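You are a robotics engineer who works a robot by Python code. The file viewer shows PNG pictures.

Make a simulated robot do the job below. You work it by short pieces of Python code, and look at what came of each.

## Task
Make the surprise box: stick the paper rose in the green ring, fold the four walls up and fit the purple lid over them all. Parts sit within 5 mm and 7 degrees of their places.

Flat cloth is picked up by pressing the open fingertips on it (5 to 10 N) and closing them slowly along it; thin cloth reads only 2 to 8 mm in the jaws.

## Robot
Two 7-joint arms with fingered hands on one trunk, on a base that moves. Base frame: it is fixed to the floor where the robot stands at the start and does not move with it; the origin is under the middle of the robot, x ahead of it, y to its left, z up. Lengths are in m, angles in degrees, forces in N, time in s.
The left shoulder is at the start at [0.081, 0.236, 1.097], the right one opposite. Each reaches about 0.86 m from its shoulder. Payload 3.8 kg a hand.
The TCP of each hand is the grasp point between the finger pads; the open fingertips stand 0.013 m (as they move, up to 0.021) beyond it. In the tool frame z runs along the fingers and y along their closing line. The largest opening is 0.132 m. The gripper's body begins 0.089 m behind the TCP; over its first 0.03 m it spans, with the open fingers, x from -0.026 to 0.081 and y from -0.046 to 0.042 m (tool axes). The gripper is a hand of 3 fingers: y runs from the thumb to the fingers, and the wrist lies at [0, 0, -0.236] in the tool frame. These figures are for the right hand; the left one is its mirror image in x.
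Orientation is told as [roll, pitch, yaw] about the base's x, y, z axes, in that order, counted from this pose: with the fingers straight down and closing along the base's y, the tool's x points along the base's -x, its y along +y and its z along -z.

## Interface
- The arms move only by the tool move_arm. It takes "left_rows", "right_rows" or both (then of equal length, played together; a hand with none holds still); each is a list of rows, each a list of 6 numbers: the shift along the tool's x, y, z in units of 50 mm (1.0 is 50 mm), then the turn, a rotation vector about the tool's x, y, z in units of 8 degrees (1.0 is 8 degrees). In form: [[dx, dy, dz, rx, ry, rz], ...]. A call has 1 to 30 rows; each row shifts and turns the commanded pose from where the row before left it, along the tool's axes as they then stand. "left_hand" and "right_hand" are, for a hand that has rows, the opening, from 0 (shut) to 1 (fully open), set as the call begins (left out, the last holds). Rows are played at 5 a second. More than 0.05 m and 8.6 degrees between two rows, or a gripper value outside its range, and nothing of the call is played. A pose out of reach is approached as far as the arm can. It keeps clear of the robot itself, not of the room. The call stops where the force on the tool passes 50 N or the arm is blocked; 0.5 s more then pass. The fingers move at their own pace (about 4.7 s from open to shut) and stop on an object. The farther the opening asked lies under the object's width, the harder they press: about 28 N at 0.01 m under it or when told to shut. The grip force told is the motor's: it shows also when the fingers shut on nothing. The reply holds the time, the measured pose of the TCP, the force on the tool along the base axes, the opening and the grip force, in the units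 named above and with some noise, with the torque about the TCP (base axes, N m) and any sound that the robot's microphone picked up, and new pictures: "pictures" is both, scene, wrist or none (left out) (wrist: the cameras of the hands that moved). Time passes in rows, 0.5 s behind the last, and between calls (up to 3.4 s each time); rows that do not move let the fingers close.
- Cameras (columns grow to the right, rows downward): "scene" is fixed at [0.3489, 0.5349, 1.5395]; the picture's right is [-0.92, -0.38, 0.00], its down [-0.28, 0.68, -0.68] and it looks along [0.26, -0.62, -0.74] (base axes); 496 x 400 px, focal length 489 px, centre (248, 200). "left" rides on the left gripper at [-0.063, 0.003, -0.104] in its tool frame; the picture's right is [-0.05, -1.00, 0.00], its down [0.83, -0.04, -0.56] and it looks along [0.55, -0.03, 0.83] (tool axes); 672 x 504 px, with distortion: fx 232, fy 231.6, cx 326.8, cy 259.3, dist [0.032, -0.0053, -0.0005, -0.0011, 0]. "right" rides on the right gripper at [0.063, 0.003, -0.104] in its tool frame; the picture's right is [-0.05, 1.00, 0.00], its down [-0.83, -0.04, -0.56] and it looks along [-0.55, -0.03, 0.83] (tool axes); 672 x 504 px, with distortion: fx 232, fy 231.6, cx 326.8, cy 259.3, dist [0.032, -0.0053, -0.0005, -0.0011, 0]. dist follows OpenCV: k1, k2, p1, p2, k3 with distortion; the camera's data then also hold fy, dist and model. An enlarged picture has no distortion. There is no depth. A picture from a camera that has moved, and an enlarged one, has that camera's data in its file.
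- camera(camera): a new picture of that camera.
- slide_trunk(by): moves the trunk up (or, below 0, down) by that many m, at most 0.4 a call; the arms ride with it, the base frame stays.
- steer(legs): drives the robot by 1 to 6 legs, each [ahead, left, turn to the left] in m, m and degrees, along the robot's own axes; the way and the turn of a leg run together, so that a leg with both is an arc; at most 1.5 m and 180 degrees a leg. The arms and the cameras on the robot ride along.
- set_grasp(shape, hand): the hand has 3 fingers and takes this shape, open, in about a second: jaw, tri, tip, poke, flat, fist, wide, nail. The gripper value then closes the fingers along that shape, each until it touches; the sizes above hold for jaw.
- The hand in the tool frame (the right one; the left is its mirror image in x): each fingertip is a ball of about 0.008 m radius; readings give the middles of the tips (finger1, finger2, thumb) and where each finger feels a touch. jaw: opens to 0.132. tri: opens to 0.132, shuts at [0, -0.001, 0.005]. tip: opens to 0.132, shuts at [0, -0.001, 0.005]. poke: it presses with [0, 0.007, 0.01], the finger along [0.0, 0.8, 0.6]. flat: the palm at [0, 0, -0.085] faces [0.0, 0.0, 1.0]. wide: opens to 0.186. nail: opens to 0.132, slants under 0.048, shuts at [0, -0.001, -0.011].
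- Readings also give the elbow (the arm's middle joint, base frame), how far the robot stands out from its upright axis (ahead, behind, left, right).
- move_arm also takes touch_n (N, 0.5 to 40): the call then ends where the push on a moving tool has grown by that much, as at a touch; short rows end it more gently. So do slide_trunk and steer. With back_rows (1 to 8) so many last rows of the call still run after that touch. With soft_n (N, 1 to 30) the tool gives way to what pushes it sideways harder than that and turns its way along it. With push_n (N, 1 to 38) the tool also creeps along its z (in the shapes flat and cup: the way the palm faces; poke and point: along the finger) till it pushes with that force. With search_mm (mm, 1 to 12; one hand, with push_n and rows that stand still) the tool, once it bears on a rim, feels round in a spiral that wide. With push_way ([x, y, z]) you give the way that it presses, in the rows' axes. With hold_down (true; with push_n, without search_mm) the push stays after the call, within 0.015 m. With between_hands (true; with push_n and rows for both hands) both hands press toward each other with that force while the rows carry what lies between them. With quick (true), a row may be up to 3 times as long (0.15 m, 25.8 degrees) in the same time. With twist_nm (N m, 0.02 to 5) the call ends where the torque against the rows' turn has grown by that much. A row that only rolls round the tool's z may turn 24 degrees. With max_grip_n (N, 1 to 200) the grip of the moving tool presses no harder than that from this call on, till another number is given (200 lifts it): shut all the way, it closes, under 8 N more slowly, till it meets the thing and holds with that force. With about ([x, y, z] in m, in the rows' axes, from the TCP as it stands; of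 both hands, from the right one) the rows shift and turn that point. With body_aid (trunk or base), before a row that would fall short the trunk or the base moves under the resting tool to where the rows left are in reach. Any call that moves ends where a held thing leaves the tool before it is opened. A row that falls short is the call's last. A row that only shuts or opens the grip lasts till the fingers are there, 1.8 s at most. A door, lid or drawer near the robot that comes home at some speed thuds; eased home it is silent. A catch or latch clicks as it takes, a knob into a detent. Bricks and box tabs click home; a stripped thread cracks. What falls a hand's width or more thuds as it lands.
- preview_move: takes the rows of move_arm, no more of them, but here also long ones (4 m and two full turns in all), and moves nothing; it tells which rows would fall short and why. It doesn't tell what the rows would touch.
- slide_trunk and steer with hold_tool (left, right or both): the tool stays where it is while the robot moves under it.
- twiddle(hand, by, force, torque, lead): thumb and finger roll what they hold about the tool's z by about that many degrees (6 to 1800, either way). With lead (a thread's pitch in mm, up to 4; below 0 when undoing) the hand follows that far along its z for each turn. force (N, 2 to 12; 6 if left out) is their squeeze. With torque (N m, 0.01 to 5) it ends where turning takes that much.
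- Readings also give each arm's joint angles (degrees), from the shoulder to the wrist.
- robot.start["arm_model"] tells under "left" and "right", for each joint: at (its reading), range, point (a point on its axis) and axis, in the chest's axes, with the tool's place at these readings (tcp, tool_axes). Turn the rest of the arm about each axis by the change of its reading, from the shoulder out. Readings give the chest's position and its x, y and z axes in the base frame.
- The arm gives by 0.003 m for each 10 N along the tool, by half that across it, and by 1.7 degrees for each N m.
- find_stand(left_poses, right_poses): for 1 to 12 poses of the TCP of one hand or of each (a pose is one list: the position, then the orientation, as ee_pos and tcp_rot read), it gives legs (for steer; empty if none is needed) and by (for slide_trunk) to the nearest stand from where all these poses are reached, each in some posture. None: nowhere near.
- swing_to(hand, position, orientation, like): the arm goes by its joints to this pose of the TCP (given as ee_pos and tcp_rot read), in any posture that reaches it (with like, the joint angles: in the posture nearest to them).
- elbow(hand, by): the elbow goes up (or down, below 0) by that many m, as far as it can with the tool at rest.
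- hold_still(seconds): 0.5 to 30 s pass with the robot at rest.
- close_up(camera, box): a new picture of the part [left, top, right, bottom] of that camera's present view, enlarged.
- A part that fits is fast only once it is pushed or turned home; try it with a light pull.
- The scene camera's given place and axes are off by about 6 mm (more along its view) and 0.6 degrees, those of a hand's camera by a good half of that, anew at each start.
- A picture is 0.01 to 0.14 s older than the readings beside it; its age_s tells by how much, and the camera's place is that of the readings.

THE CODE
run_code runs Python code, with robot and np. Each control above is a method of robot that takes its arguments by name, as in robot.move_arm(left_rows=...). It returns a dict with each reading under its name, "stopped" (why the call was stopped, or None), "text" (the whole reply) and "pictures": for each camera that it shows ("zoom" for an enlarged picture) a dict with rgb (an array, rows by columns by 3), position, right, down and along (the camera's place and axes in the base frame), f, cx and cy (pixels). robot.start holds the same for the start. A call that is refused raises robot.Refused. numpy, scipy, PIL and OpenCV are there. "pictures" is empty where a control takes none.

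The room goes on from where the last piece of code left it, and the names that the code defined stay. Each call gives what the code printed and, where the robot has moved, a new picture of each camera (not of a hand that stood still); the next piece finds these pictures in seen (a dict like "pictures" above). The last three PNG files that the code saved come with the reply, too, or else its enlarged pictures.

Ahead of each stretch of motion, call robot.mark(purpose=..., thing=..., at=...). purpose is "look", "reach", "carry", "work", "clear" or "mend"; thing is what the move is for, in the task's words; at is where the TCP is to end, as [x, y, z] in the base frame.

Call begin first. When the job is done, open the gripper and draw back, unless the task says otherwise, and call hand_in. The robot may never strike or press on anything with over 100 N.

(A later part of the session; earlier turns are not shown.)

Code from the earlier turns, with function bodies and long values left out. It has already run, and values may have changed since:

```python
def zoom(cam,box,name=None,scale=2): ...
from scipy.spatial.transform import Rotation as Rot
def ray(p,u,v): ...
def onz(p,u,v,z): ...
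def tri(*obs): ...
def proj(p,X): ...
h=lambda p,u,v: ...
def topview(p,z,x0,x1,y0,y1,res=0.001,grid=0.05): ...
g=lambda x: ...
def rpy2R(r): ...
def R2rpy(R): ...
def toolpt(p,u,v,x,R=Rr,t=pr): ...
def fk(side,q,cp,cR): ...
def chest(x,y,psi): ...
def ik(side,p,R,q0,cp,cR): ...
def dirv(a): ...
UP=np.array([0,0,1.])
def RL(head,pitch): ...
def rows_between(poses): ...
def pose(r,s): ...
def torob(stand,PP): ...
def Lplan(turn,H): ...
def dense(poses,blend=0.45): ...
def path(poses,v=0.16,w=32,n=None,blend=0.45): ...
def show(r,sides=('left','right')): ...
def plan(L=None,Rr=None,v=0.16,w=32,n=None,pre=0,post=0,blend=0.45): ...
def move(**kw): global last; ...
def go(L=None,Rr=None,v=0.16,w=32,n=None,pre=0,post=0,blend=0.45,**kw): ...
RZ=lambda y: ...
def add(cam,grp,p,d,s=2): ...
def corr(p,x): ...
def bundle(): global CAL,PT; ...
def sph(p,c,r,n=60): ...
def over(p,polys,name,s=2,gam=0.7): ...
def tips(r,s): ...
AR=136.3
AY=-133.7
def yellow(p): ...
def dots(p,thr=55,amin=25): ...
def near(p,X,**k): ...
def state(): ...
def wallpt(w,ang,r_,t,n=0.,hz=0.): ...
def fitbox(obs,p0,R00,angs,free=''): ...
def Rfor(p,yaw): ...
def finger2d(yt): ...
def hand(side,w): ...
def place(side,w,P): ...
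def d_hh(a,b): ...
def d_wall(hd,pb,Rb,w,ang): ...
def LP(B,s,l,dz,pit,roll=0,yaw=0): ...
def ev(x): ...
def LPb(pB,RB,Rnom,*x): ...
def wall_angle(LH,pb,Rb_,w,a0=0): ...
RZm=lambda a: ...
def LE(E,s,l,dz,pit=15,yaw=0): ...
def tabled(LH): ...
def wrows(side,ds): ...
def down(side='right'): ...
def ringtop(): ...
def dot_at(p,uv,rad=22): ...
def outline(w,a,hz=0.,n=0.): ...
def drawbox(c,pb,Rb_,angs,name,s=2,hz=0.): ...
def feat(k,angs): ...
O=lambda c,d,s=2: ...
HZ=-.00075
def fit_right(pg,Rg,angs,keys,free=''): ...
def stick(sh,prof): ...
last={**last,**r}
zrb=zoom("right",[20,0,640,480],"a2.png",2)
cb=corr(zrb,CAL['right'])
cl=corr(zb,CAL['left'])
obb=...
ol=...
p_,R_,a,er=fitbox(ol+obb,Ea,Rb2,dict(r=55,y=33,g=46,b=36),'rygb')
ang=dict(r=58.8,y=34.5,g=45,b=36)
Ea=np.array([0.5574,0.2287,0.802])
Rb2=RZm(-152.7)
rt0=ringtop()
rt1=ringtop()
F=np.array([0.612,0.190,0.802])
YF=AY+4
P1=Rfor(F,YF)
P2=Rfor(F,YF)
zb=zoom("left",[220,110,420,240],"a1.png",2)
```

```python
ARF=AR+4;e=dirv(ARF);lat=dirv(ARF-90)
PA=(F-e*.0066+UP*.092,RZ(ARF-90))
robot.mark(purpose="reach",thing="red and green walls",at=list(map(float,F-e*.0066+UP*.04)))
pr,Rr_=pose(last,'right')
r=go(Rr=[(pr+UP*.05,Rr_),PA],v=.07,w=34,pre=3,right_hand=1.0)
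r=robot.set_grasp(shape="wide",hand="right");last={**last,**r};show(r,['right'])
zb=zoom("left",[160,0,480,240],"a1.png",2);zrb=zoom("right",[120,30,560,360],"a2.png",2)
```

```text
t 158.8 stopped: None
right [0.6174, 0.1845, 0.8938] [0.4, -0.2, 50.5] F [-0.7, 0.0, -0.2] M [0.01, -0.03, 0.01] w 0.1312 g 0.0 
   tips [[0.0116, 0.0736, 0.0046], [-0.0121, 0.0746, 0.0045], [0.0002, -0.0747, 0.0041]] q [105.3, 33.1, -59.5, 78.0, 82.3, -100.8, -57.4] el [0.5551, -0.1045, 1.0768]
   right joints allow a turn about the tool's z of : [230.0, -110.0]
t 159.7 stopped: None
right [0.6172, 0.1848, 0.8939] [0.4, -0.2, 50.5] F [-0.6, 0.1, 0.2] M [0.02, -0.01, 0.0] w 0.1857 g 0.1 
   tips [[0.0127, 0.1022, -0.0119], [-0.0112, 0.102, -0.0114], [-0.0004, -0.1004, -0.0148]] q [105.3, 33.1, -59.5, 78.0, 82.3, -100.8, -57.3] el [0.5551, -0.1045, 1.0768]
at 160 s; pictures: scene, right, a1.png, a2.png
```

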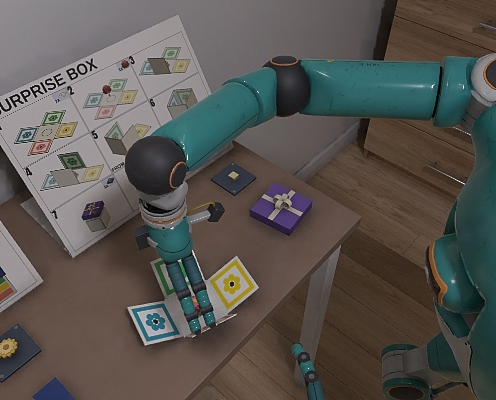

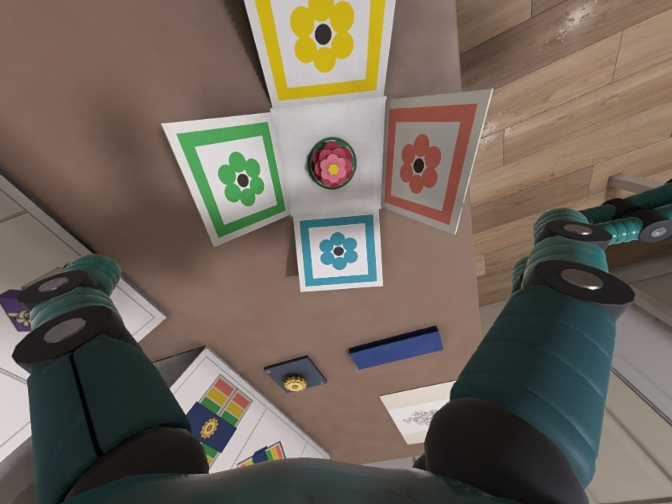

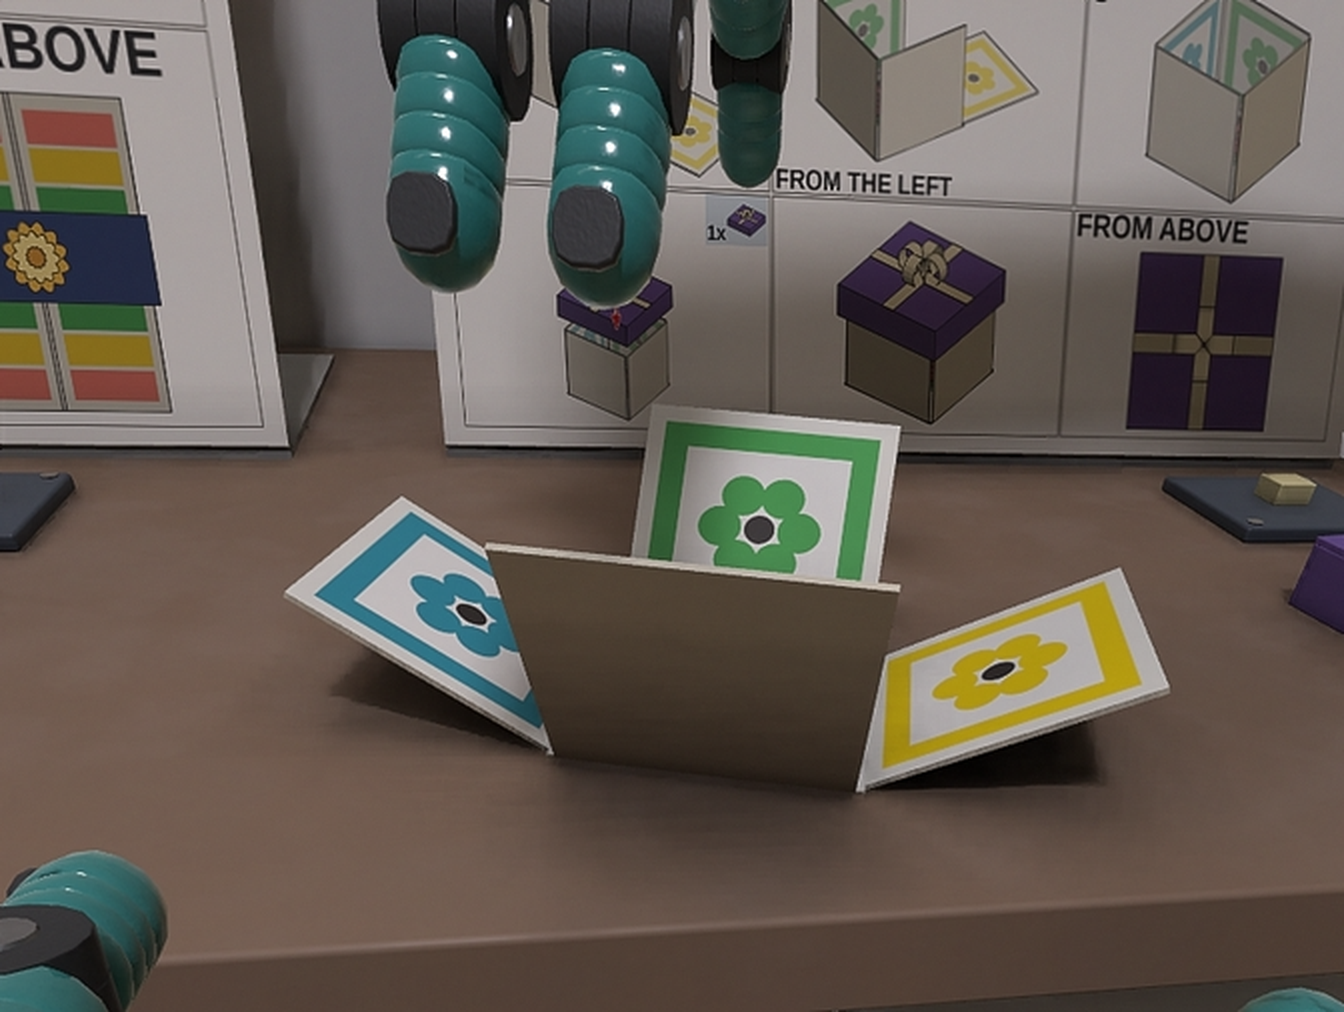

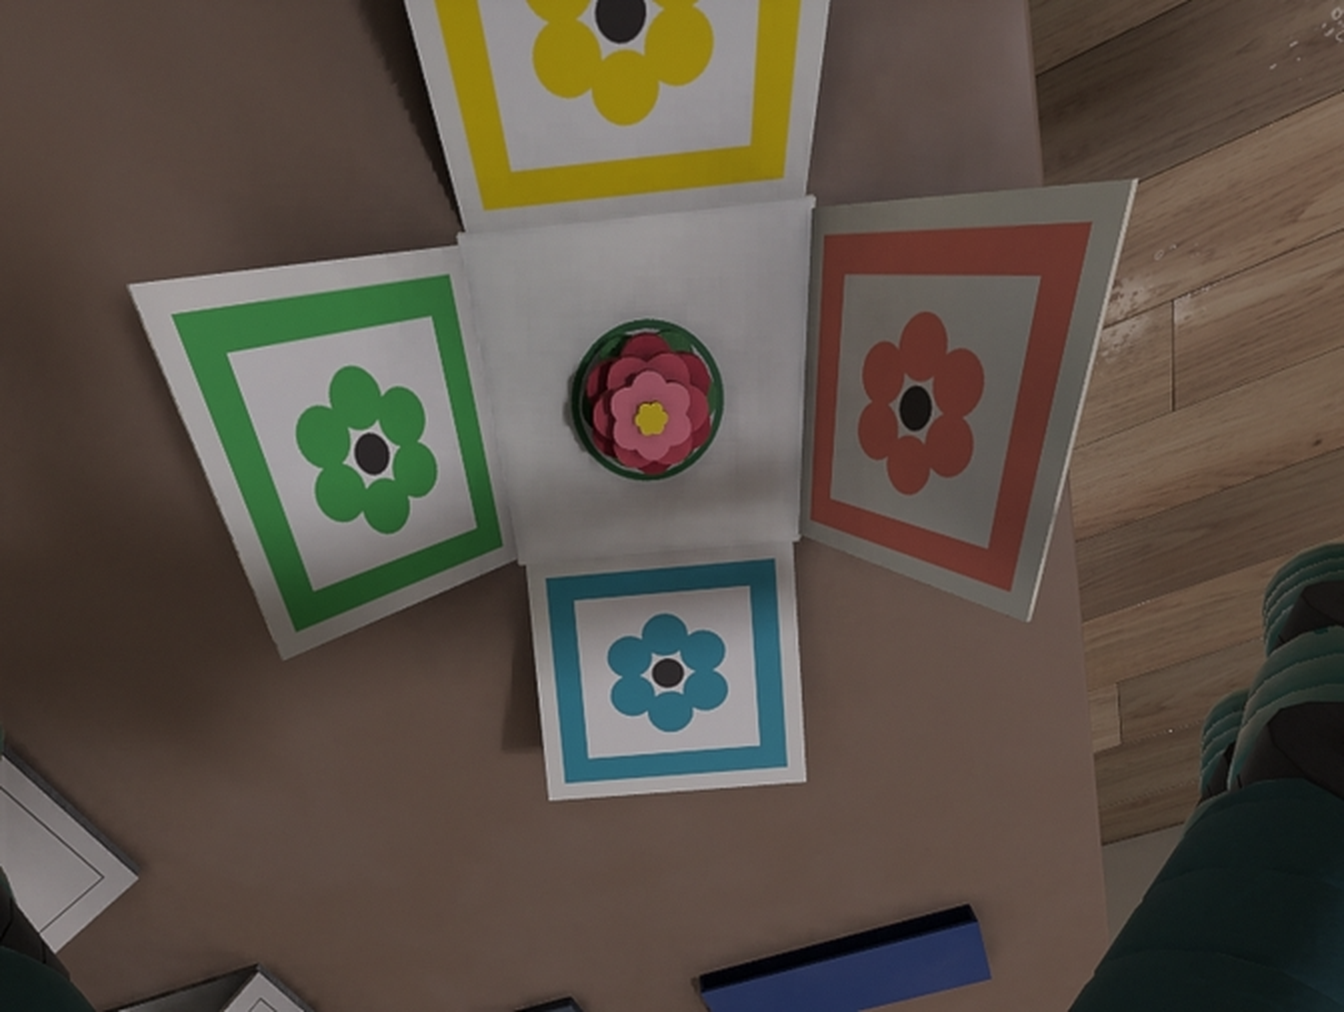

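```python
cb=corr(zrb,CAL['right'])
obb=O(cb,dict(gc=(372,454),rc=(915,408),bc=(667,672),g2=(129,285),g1=(283,660),r1=(1132,180),r2=(1028,621),b1=(806,782),b2=(549,800)))
pB,RB,ang,er=fitbox(obb,F,RZm(YF),ang,'rgb');print(pB,Rot.from_matrix(RB).as_euler('xyz',degrees=True),ang,er)
X=onz(cb,651/2,418/2,pB[2]+.0205);print('rose in box',RB.T@(X-pB))
pr,Rr_=pose(last,'right');cf=corr(seen['right'],CAL['right'])
for n,u,v,x in [('th j2',64,330,.0105),('th j3',57,285,.0095),('f j2',581,280,.0225),('f j3',580,229,.0215)]:
    print(n,toolpt(cf,u,v,x,Rr_,pr))
for k in('g3','g4','r3','r4'): print(k,Rr_.T@(pB+RB@feat(k,ang)-pr))
```

```text
[0.5987 0.1774 0.8033] [  -0.0659    0.1098 -127.3544] {'r': np.float64(58.54473692358556), 'y': 34.5, 'g': np.float64(45.03832850471837), 'b': np.float64(27.525769868042833)} 0.6882242264061262
rose in box [ 0.0012 -0.0005  0.0205]
th j2 [ 0.0105 -0.0655 -0.0616]
th j3 [ 0.0095 -0.0886 -0.0403]
f j2 [ 0.0225  0.06   -0.0639]
f j3 [ 0.0215  0.0815 -0.0394]
g3 [-0.0236 -0.0793  0.0419]
g4 [ 0.0523 -0.0821  0.0418]
r3 [0.0586 0.085  0.0324]
r4 [-0.0174  0.0878  0.0325]
at 160 s; pictures: none, as the robot has not moved
```

```python
ang['y']=fitbox(obb+O(cb,dict(yc=(620,14))),pB,RB,ang,'rgby')[2]['y'];print(ang)
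YF=-127.35;ARF=YF+270;e=dirv(ARF);lat=dirv(ARF-90);F=np.array([0.5987,0.1774,0.8033])
def RA(s,z,roll=0,l=0): return (F+e*s+lat*l+UP*z,RZ(ARF-90)@Rot.from_euler('x',-roll,degrees=True).as_matrix())
P=RA(-.0066,.032,3.5)
for t in last['right_fingertips']: print(RB.T@(P[0]+P[1]@np.array(t)-F))
print(feat('g3',ang),feat('r3',ang))
robot.mark(purpose="reach",thing="red and green walls",at=list(map(float,P[0])))
assert (P[1]@np.array([0,1,0]))[2]>0
r=go(Rr=[RA(-.0066,.06,3.5),P],v=.05)
zb=zoom("left",[160,0,520,260],"a1.png",1)
```

```text
{'r': np.float64(58.54473692358556), 'y': np.float64(26.540045614711197), 'g': np.float64(45.03832850471837), 'b': np.float64(27.525769868042833)}
[ 0.0126 -0.0947  0.05  ]
[-0.0113 -0.0946  0.0495]
[-0.0005  0.1077  0.0408]
[-0.038   0.09    0.0483] [ 0.038  -0.0772  0.0586]
t 161.9 stopped: None
right [0.6049, 0.1739, 0.8369] [3.2, 0.2, 52.3] F [-0.5, -0.6, 0.4] M [0.02, 0.0, -0.03] w 0.1859 g 0.1 
   tips [[0.0127, 0.1022, -0.0119], [-0.0112, 0.102, -0.0114], [0.0001, -0.1022, -0.0157]] q [98.8, 34.8, -61.4, 82.2, 81.2, -95.2, -58.6] el [0.5515, -0.124, 1.0436]
   right joints allow a turn about the tool's z of : [230.0, -110.0]
at 162 s; pictures: scene, right, a1.png
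```

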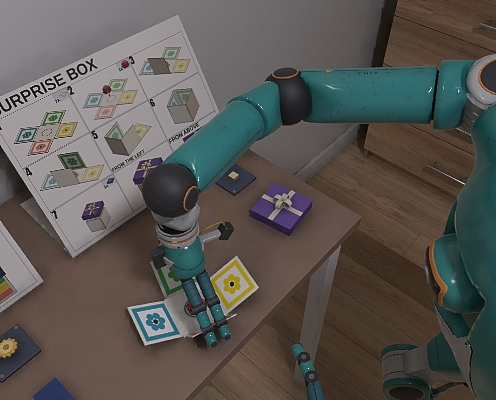

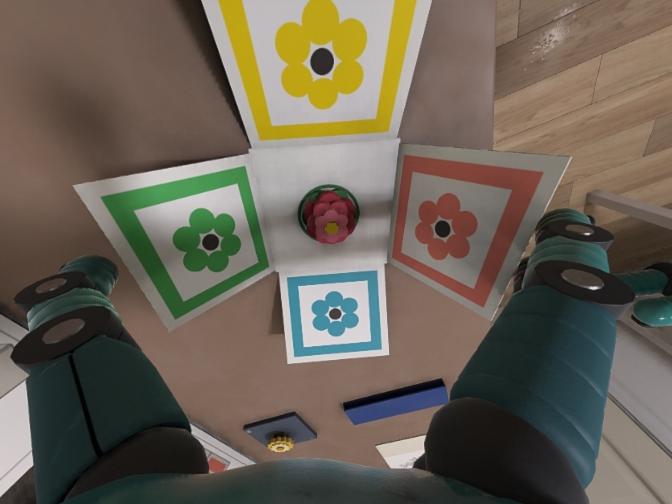

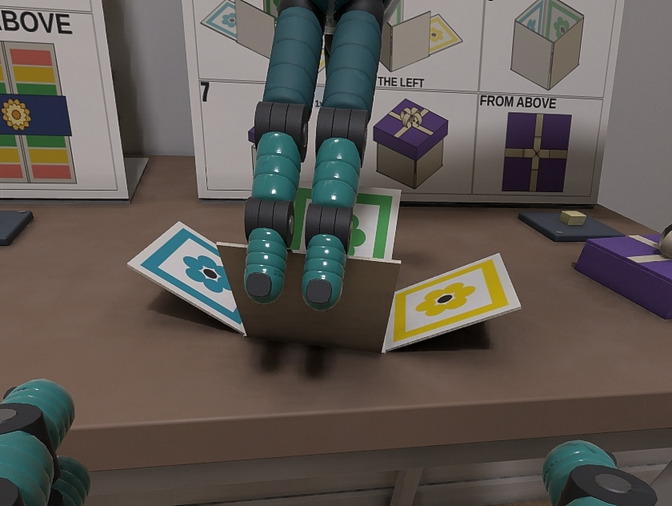

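```python
robot.mark(purpose="work",thing="red and green walls",at=list(map(float,F+UP*.05)))
r=move(right_rows=wrows('right',[UP*.002]*5),right_hand=0.86,max_grip_n=3)
zb=zoom("left",[160,0,520,260],"a1.png",1)
```

```text
t 163.4 stopped: None
right [0.603, 0.1744, 0.8462] [3.2, 0.2, 52.3] F [0.5, 0.9, -0.6] M [-0.02, 0.02, 0.0] w 0.1649 g 2.3 
   tips [[0.0124, 0.0879, -0.0039], [-0.0121, 0.0868, -0.0035], [0.0003, -0.0896, -0.0061]] q [99.6, 35.0, -60.8, 82.5, 81.9, -96.2, -58.3] el [0.5525, -0.1261, 1.0494]
   right joints allow a turn about the tool's z of : [230.0, -110.0]
at 163 s; pictures: scene, right, a1.png
```

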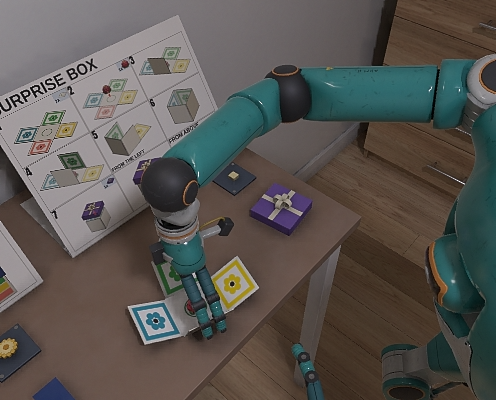

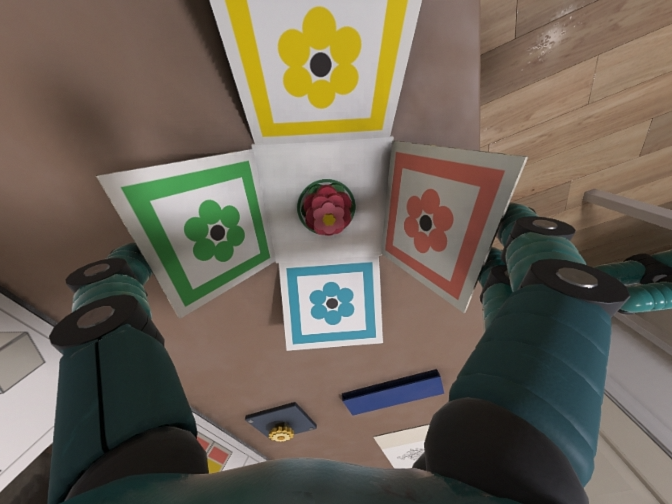

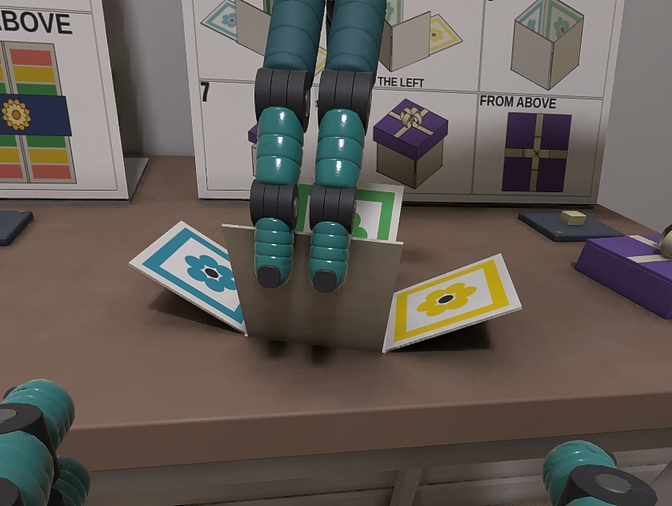

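```python
r=go(Rr=[RA(-.002,.052,0)],n=8,post=0,right_hand=0.66,max_grip_n=3)
zb=zoom("left",[160,0,520,260],"a1.png",1)
```

```text
t 165.6 stopped: None
right [0.6027, 0.1744, 0.8559] [0.1, 0.1, 52.9] F [0.1, -0.6, 0.0] M [0.03, -0.02, 0.0] w 0.1308 g 2.4 
   tips [[0.0114, 0.0737, 0.0053], [-0.0117, 0.0714, 0.0048], [0.0001, -0.0792, 0.0011]] q [101.3, 34.5, -61.7, 83.6, 80.7, -97.8, -56.6] el [0.5521, -0.1191, 1.0549]
   right_touch : [None, None, [-0.0004, -0.0695, -0.0044]]
   right joints allow a turn about the tool's z of : [230.0, -110.0]
at 166 s; pictures: scene, right, a1.png
```

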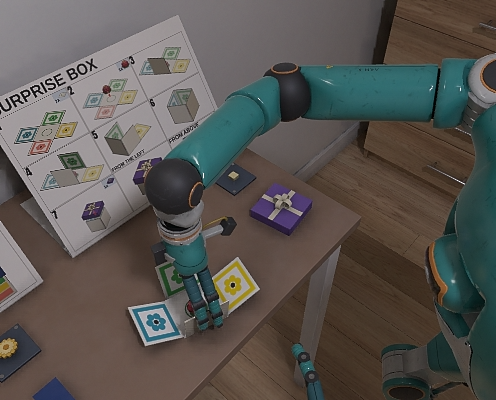

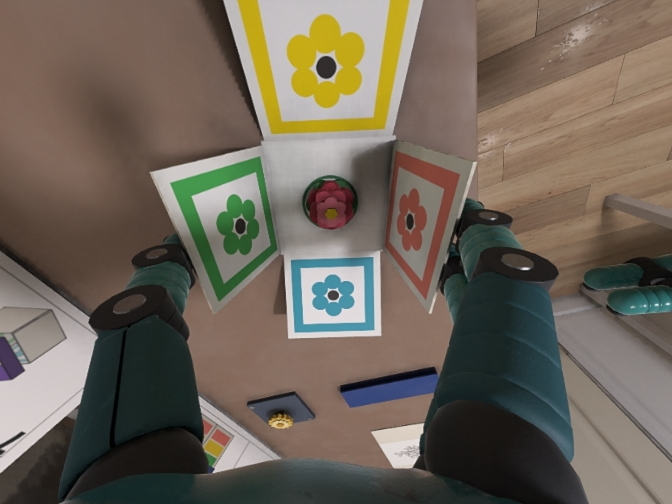

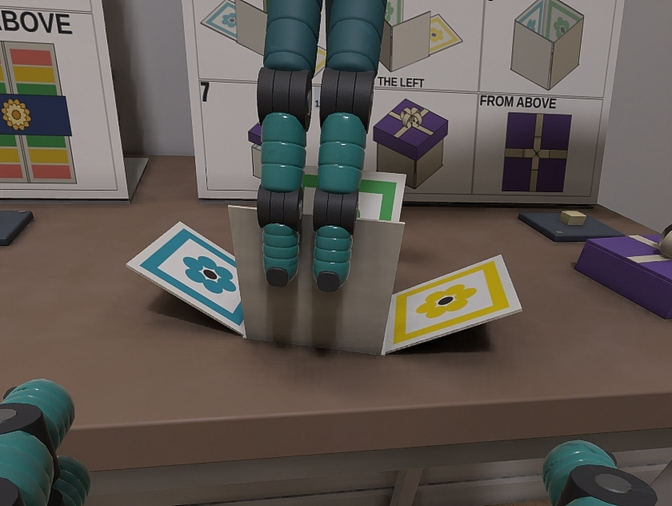

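```python
r=go(Rr=[RA(.001,.056,0)],n=14,right_hand=0.39,max_grip_n=7)
zb=zoom("left",[160,0,520,260],"a1.png",1)
zrb=zoom("right",[120,0,560,380],"a2.png",2)
```

```text
t 169.4 stopped: None
right [0.5972, 0.1778, 0.8582] [0.0, -0.3, 52.8] F [0.6, 0.2, 0.2] M [0.0, -0.03, 0.01] w 0.0564 g 1.1 
   tips [[0.0116, 0.0377, 0.0051], [-0.0126, 0.0326, 0.0049], [-0.0003, -0.0375, 0.0037]] q [101.5, 34.2, -61.6, 84.5, 80.5, -98.0, -55.4] el [0.5518, -0.1169, 1.0573]
   right_touch : [None, [-0.0122, 0.0263, 0.0084], [0.0, -0.0295, 0.0058]]
   right joints allow a turn about the tool's z of : [230.0, -110.0]
at 170 s; pictures: scene, right, a1.png, a2.png
```

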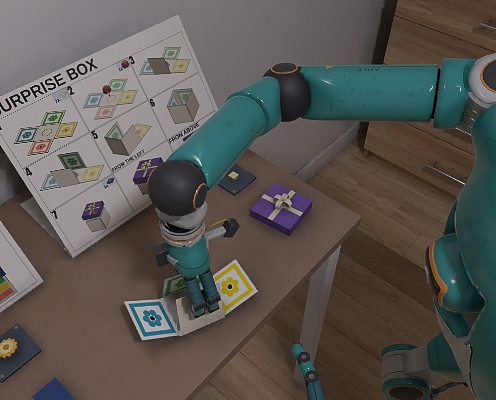

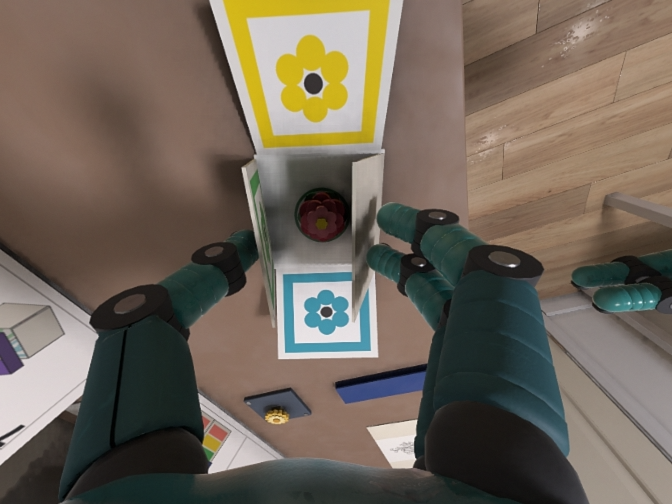

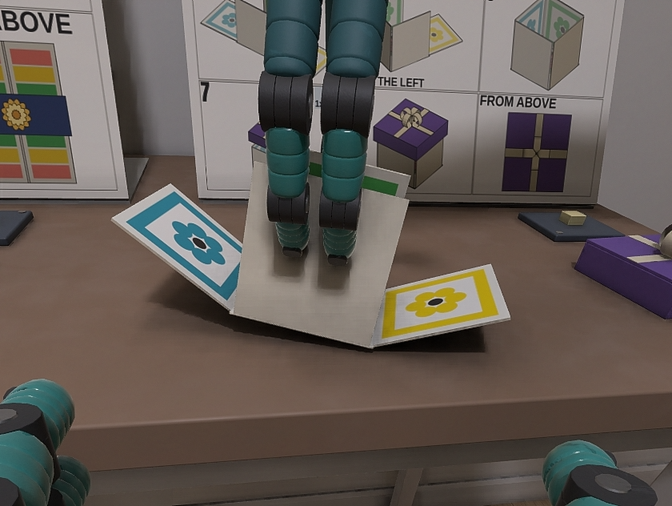

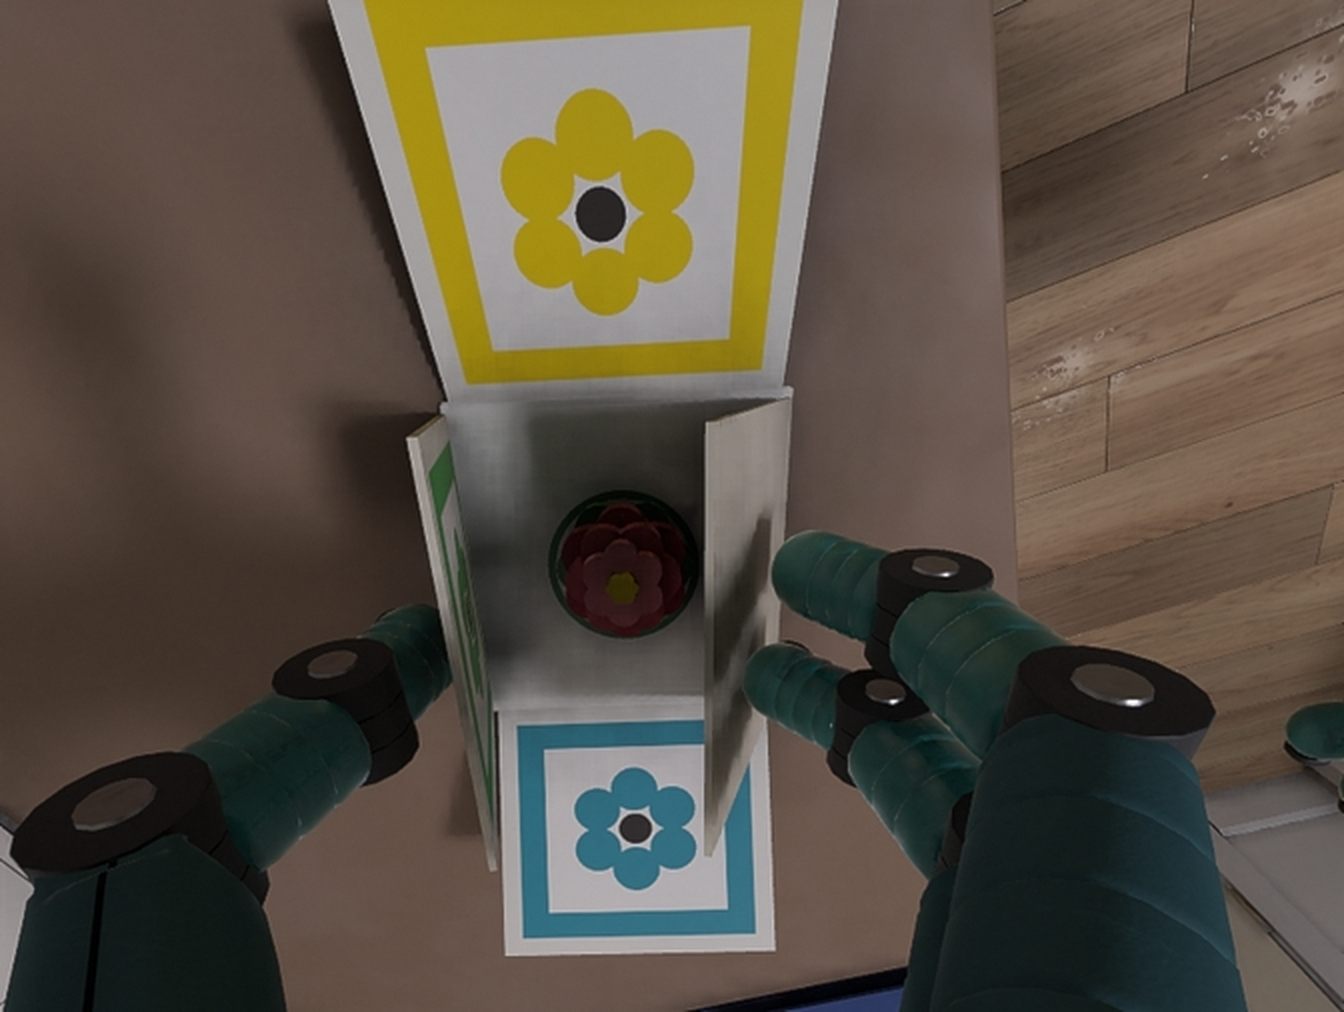

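```python
cb=corr(zrb,CAL['right']);cl=corr(zb,CAL['left'])
obb=O(cb,dict(yc=(600,214),bc=(635,828),b1=(775,951),b2=(506,956),g4=(407,438),g1=(497,870),r1=(705,422),r2=(705,856)))
ol=O(cl,dict(b1=(111,217),b2=(171,183),y1=(494,264),y2=(511,317),yc=(435,302),bc=(200,243),r3=(409,200),r5=(373,347),r6=(233,315),g2=(409,175)),1)
a0=dict(ang);a0.update(r=112,g=98)
pB,RB,a,er=fitbox(obb,F,RZm(YF),a0,'rg');print(pB,Rot.from_matrix(RB).as_euler('xyz',degrees=True),a,er)
pB,RB,ang,er=fitbox(obb+ol,F,RZm(YF),a0,'rgby');print(pB,Rot.from_matrix(RB).as_euler('xyz',degrees=True),ang,er)
print([ (pB+RB@np.array([x,y,-.0015]))[2].round(4) for x in(-.04,.04) for y in (-.04,.04)])
for t in tips(last,'right'): print(RB.T@(t-pB))
```

```text
[0.5996 0.1837 0.8111] [  -0.6968    7.6295 -127.467 ] {'r': np.float64(109.9122486825279), 'y': np.float64(26.540045614711197), 'g': np.float64(103.06591415752541), 'b': np.float64(27.525769868042833)} 0.7642057275337191
[0.5992 0.1834 0.8113] [  -0.3791    7.3128 -127.5103] {'r': np.float64(110.31101752004044), 'y': np.float64(26.336814882757366), 'g': np.float64(102.82351881881858), 'b': np.float64(27.775716918223193)} 3.0864118694597074
[np.float64(0.8151), np.float64(0.8146), np.float64(0.805), np.float64(0.8044)]
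[ 0.012  -0.0361  0.0434]
[-0.0121 -0.0311  0.0407]
[-0.0004  0.039   0.0438]
at 170 s; pictures: none, as the robot has not moved
```

```python
pr,Rr_=pose(last,'right');Fb=np.array([pB[0],pB[1],0.802]);Fb=Fb-lat*0.002
def LF(s,l,z,pit=8,yaw=0): return (Fb+e*s+lat*l+UP*z,RL(ARF-180+yaw,pit))
pH=pB+UP*.034;RH=place('right',.056,(pr+UP*.034,Rr_))
LIN=[LF(.085,0,.024),LF(.009,0,.023)]
for P in path([pose(last,'left')]+LIN,v=.08):
    LH=place('left',.118,P)
    s_=(LH[0]@dirv(-19));dt=(np.hypot(np.maximum(.406-s_,0),np.maximum(LH[0][:,2]-.8005,0))-LH[1])
    print(round((P[0]-Fb)@e,3),{w:(lambda d:(float(d[0]),d[1]))(d_wall(LH,pH,RB,w,ang[w])) for w in 'byr'},d_hh(LH,RH),round(dt.min(),3),LH[2][dt.argmin()])
LH=place('left',.08,LF(.009,0,.028));print(d_hh(LH,place('right',.056,(pr-UP*.008,Rr_))),d_hh(LH,place('right',.1,(pr-UP*.008,Rr_))),d_wall(LH,Fb,RZm(YF),'r',90))
print(robot.preview_move(left_rows=rows_between([pose(last,'left')]+LIN))['text'])
```

```text
0.177 {'b': (134.1, 'f2'), 'y': (118.7, 'th2'), 'r': (126.1, 'th2')} (136, 'f2', 'f1') 0.06 f2
0.171 {'b': (127.6, 'f2'), 'y': (113.4, 'th2'), 'r': (120.7, 'th2')} (131, 'f2', 'f1') 0.053 f2
0.16 {'b': (114.6, 'f2'), 'y': (103.0, 'th2'), 'r': (109.8, 'th2')} (121, 'f2', 'f1') 0.04 f2
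0.145 {'b': (98.6, 'f2'), 'y': (90.0, 'th2'), 'r': (95.7, 'f2')} (109, 'f2', 'f2') 0.025 f2
0.13 {'b': (82.9, 'f2'), 'y': (77.1, 'th2'), 'r': (80.4, 'f2')} (97, 'f2', 'f2') 0.013 f2
0.115 {'b': (67.6, 'f2'), 'y': (64.4, 'th2'), 'r': (65.7, 'f2')} (87, 'f2', 'f2') 0.009 f2
0.1 {'b': (52.8, 'f2'), 'y': (51.6, 'th2'), 'r': (52.0, 'f2')} (79, 'f2', 'f2') 0.007 f2
0.085 {'b': (39.0, 'f2'), 'y': (38.8, 'th2'), 'r': (39.5, 'f2')} (72, 'f2', 'f2') 0.006 f2
0.069 {'b': (26.9, 'f2'), 'y': (26.7, 'th2'), 'r': (29.5, 'f2')} (66, 'f2', 'f2') 0.005 f2
0.054 {'b': (18.4, 'f2'), 'y': (17.4, 'th2'), 'r': (23.7, 'f2')} (63, 'f2', 'f2') 0.005 f2
0.038 {'b': (15.7, 'f2'), 'y': (14.0, 'th2'), 'r': (22.4, 'f2')} (60, 'cam', 'f0') 0.004 f2
0.024 {'b': (12.7, 'f1'), 'y': (11.0, 'th1'), 'r': (19.3, 'f1')} (46, 'cam', 'f0') 0.004 f2
0.014 {'b': (10.4, 'f1'), 'y': (9.0, 'th1'), 'r': (16.9, 'f1')} (38, 'cam', 'f0') 0.004 f2
0.009 {'b': (9.2, 'f1'), 'y': (8.0, 'th1'), 'r': (15.7, 'f1')} (34, 'cam', 'f0') 0.004 f2
(23, 'th1', 'f2') (18, 'th0', 'f2') (np.float64(8.0), 'f1')
every row is in reach
left fingertips at the last pose, as now bent (base frame): [[0.642, 0.241, 0.836], [0.639, 0.244, 0.813], [0.549, 0.125, 0.825]]
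at 170 s; pictures: scene
```

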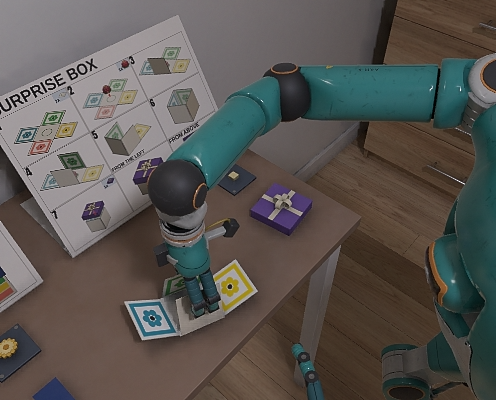

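```python
robot.mark(purpose="reach",thing="blue and yellow walls",at=list(map(float,LF(.009,0,.025)[0])))
r=go(L=[LF(.075,0,.026)],Rr=[(pr+UP*.033,Rr_)],v=.06,left_hand=0.89,max_grip_n=9)
zrb=zoom("right",[120,0,560,380],"a2.png",1)
zb=zoom("left",[100,40,560,340],"a1.png",2)
```

```text
t 172.2 stopped: None
left [0.5386, 0.2287, 0.8283] [1.1, -82.1, -38.6] F [0.8, -0.5, 1.2] M [-0.01, 0.03, -0.02] w 0.1154 g 0.1 
   tips [[-0.0121, 0.0676, 0.0054], [0.0113, 0.066, 0.0058], [-0.0002, -0.0677, 0.0035]] q [31.2, 49.6, -30.5, 119.6, -118.1, 12.9, -108.8] el [0.0888, 0.5171, 0.8594]
right [0.5961, 0.1794, 0.8933] [0.0, -0.3, 52.8] F [0.1, 0.4, 0.6] M [0.0, 0.01, 0.01] w 0.0557 g 0.6 
   tips [[0.0123, 0.0363, 0.0047], [-0.0126, 0.0326, 0.0049], [-0.0003, -0.0375, 0.0037]] q [104.2, 34.5, -59.7, 84.3, 82.7, -101.0, -55.0] el [0.5548, -0.1114, 1.0715]
   right_touch : [None, [-0.0119, 0.0261, 0.0087], [0.0, -0.0297, 0.006]]
   left joints allow a turn about the tool's z of : [110.0, -310.0]
   right joints allow a turn about the tool's z of : [230.0, -110.0]
at 172 s; pictures: scene, right, left, a2.png, a1.png
```

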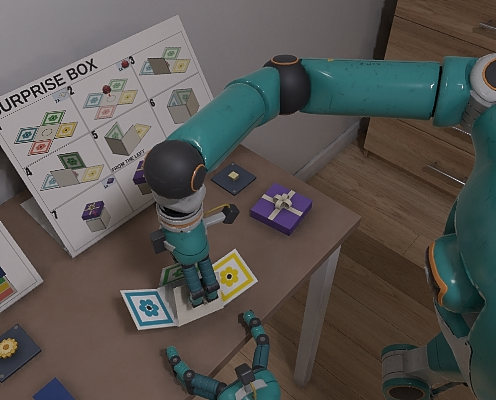

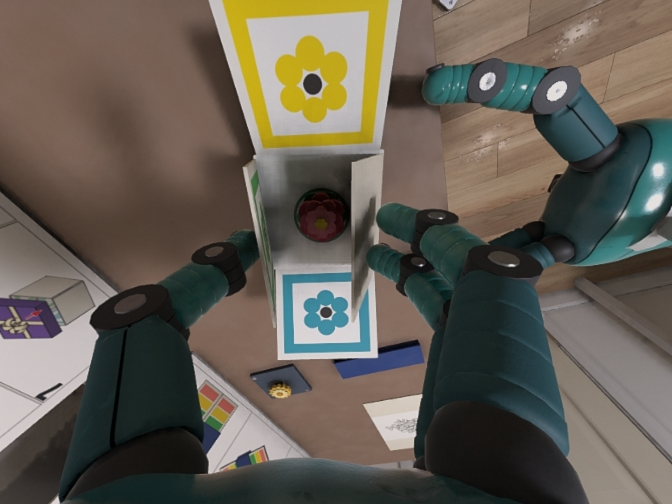

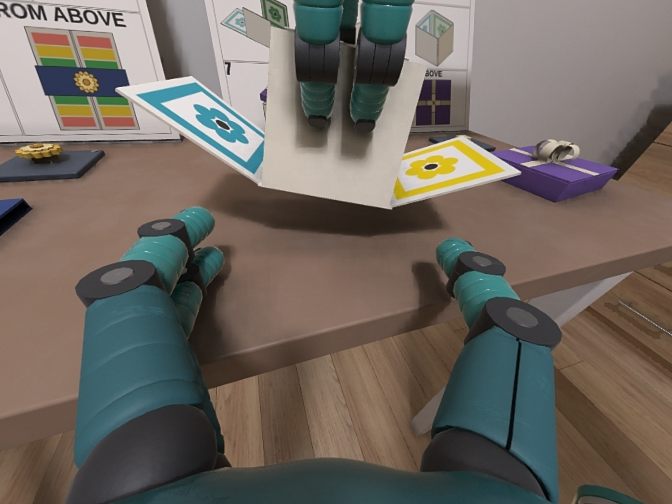

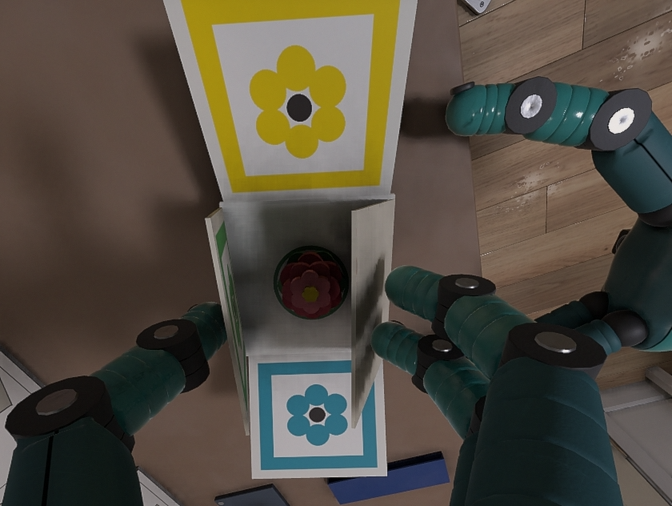

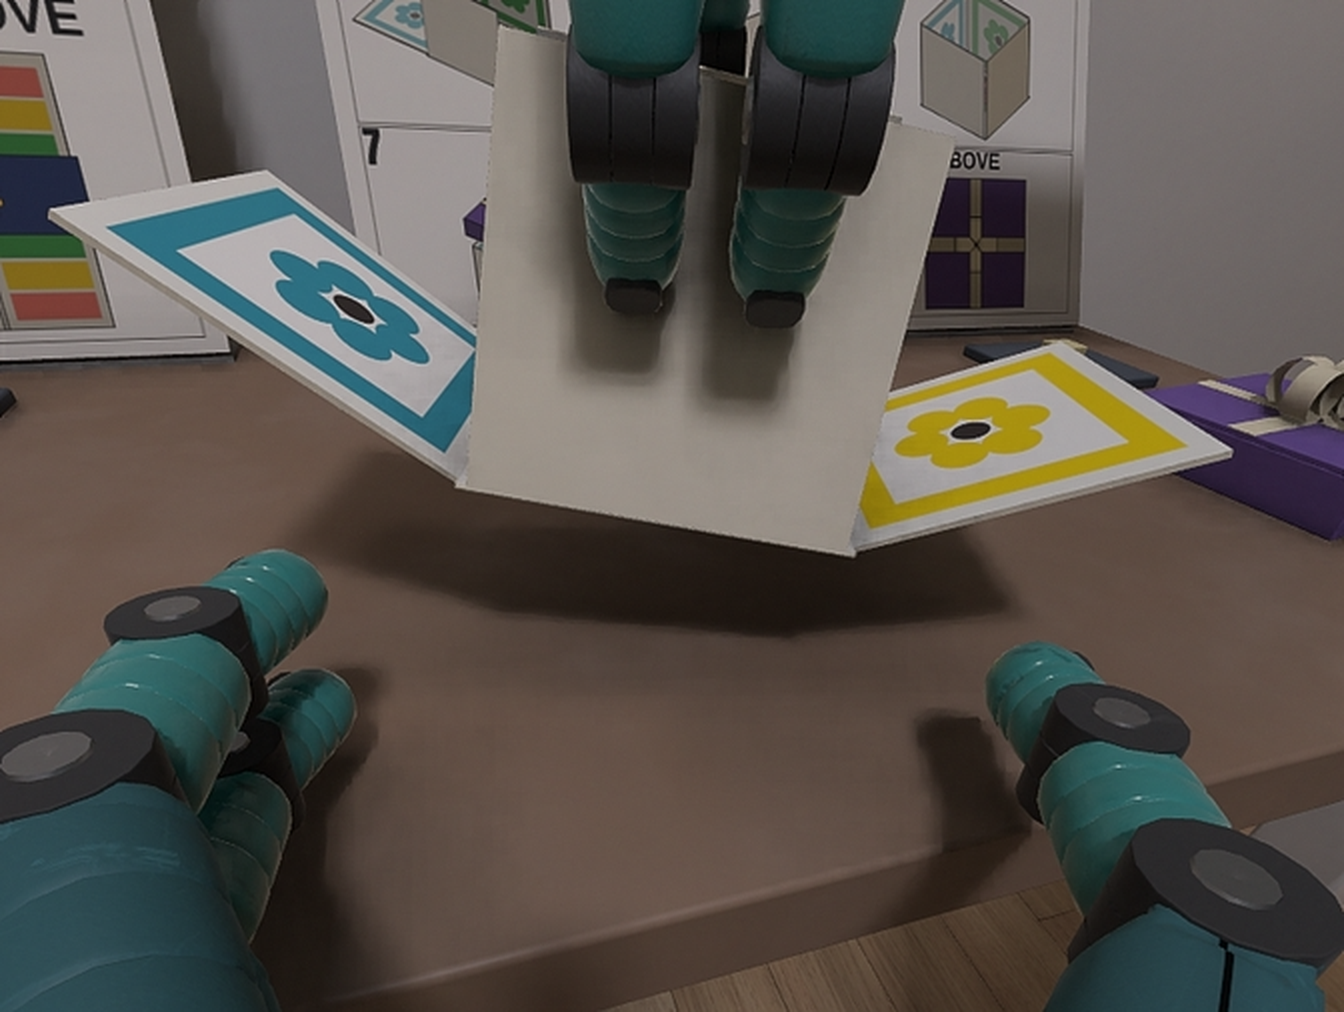

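```python
r=go(L=[LF(.009,-.001,.025)],v=.06)
robot.mark(purpose="work",thing="blue and yellow walls",at=[0.597,0.178,0.849])
r=go(Rr=[(np.array([0.5972,0.1785,0.8485]),RZ(52.6))],v=.025,touch_n=3.5)
zrb=zoom("right",[120,0,560,380],"a2.png",1)
zb=zoom("left",[100,0,560,400],"a1.png",1)
```

```text
t 174.1 stopped: None
left [0.5908, 0.1852, 0.828] [-2.2, -81.8, -35.3] F [-0.2, 0.7, 0.5] M [-0.02, -0.03, 0.01] w 0.1154 g 0.0 
   tips [[-0.0121, 0.0676, 0.0054], [0.0113, 0.066, 0.0058], [-0.0002, -0.0677, 0.0035]] q [38.1, 37.0, -30.7, 112.2, -125.3, 20.4, -106.6] el [0.1453, 0.4663, 0.8259]
   right_touch : [None, [-0.0118, 0.026, 0.0081], [0.0001, -0.0295, 0.0062]]
   left joints allow a turn about the tool's z of : [110.0, -200.0]
t 176.8 stopped: None
right [0.5981, 0.1773, 0.8479] [-0.1, 0.0, 52.6] F [0.8, 0.3, 2.0] M [0.01, 0.05, -0.01] w 0.0556 g 0.2 
   tips [[0.0123, 0.0363, 0.0047], [-0.0121, 0.0318, 0.0059], [-0.0003, -0.0375, 0.0037]] q [100.9, 33.8, -62.7, 83.9, 80.1, -96.9, -55.6] el [0.5527, -0.1165, 1.0554]
   left_touch : [None, None, [-0.0061, -0.0577, -0.032]]
   right_touch : [None, [-0.0113, 0.0272, 0.0099], [-0.0006, -0.0298, 0.0058]]
   right joints allow a turn about the tool's z of : [230.0, -110.0]
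at 177 s; pictures: scene, right, left, a2.png, a1.png
```

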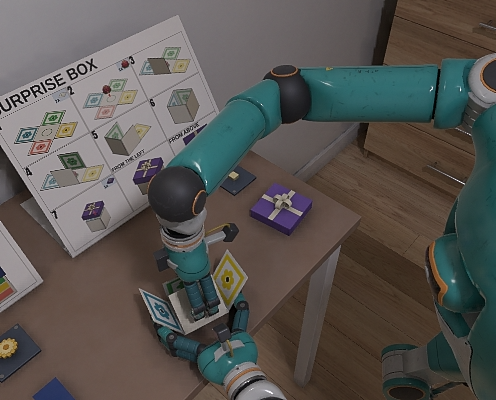

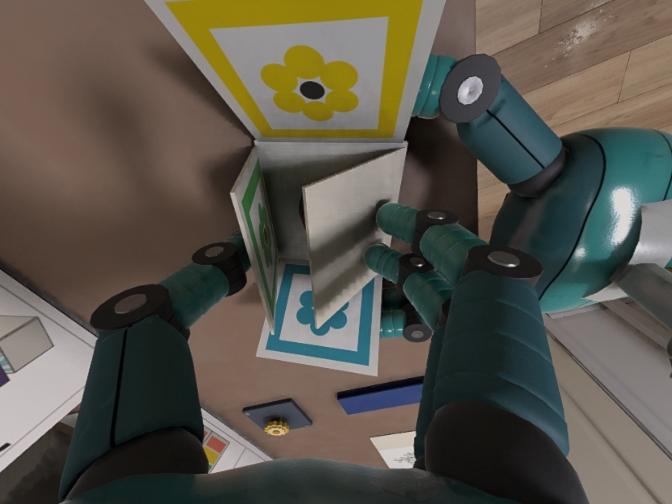

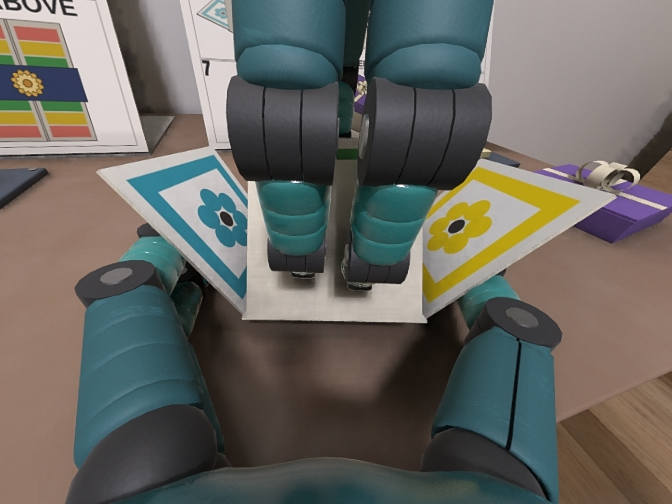

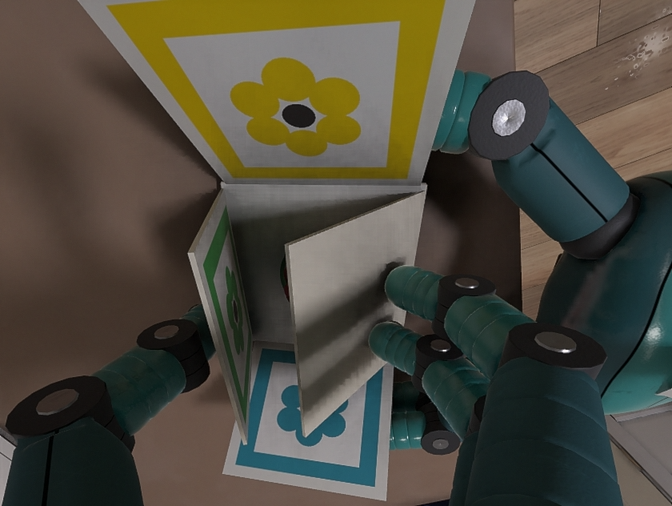

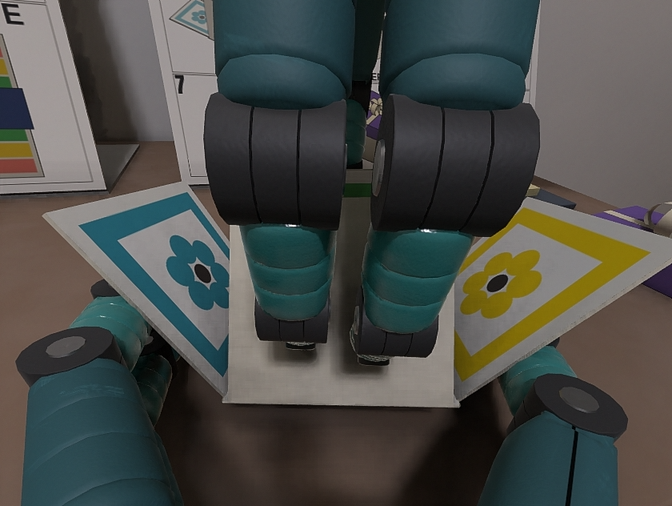

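```python
cb=corr(zrb,CAL['right']);cl=corr(zb,CAL['left'])
obb=O(cb,dict(yc=(298,116),b1=(387,501),b2=(222,474),g4=(188,254),g1=(246,445),r1=(285,244),r2=(304,436),r5=(424,190)),1)
ol=O(cl,dict(b1=(46,212),b2=(186,181),yc=(497,283),bc=(203,273),r5=(454,406),r6=(229,403)),1)
a0=dict(r=130,g=95,b=55,y=50)
pB,RB,ang,er=fitbox(obb+ol,Fb,RZm(YF),a0,'rgby');print(pB,Rot.from_matrix(RB).as_euler('xyz',degrees=True),ang,er)
print([ (pB+RB@np.array([x,y,-.0015]))[2].round(4) for x in(-.04,.04) for y in (-.04,.04)])
for s in('right','left'):
    for t in tips(last,s): print(s,RB.T@(t-pB))
drawbox(cb,pB,RB,ang,'a1.png',2,HZ)
```

```text
[0.5913 0.1789 0.8132] [ -10.1914   -4.6137 -128.45  ] {'r': np.float64(121.94005414501993), 'g': np.float64(107.20314028360842), 'b': np.float64(62.54608812875365), 'y': np.float64(48.48987852045437)} 6.829851072428059
[np.float64(0.8155), np.float64(0.8014), np.float64(0.822), np.float64(0.8078)]
right [ 0.0124 -0.0344  0.0234]
right [-0.0121 -0.0306  0.0248]
right [-0.0014  0.0376  0.0386]
left [-0.0701 -0.0045  0.031 ]
left [-0.0702 -0.0032  0.0076]
left [ 0.064  -0.0019  0.0095]
at 177 s; pictures: a1.png
```

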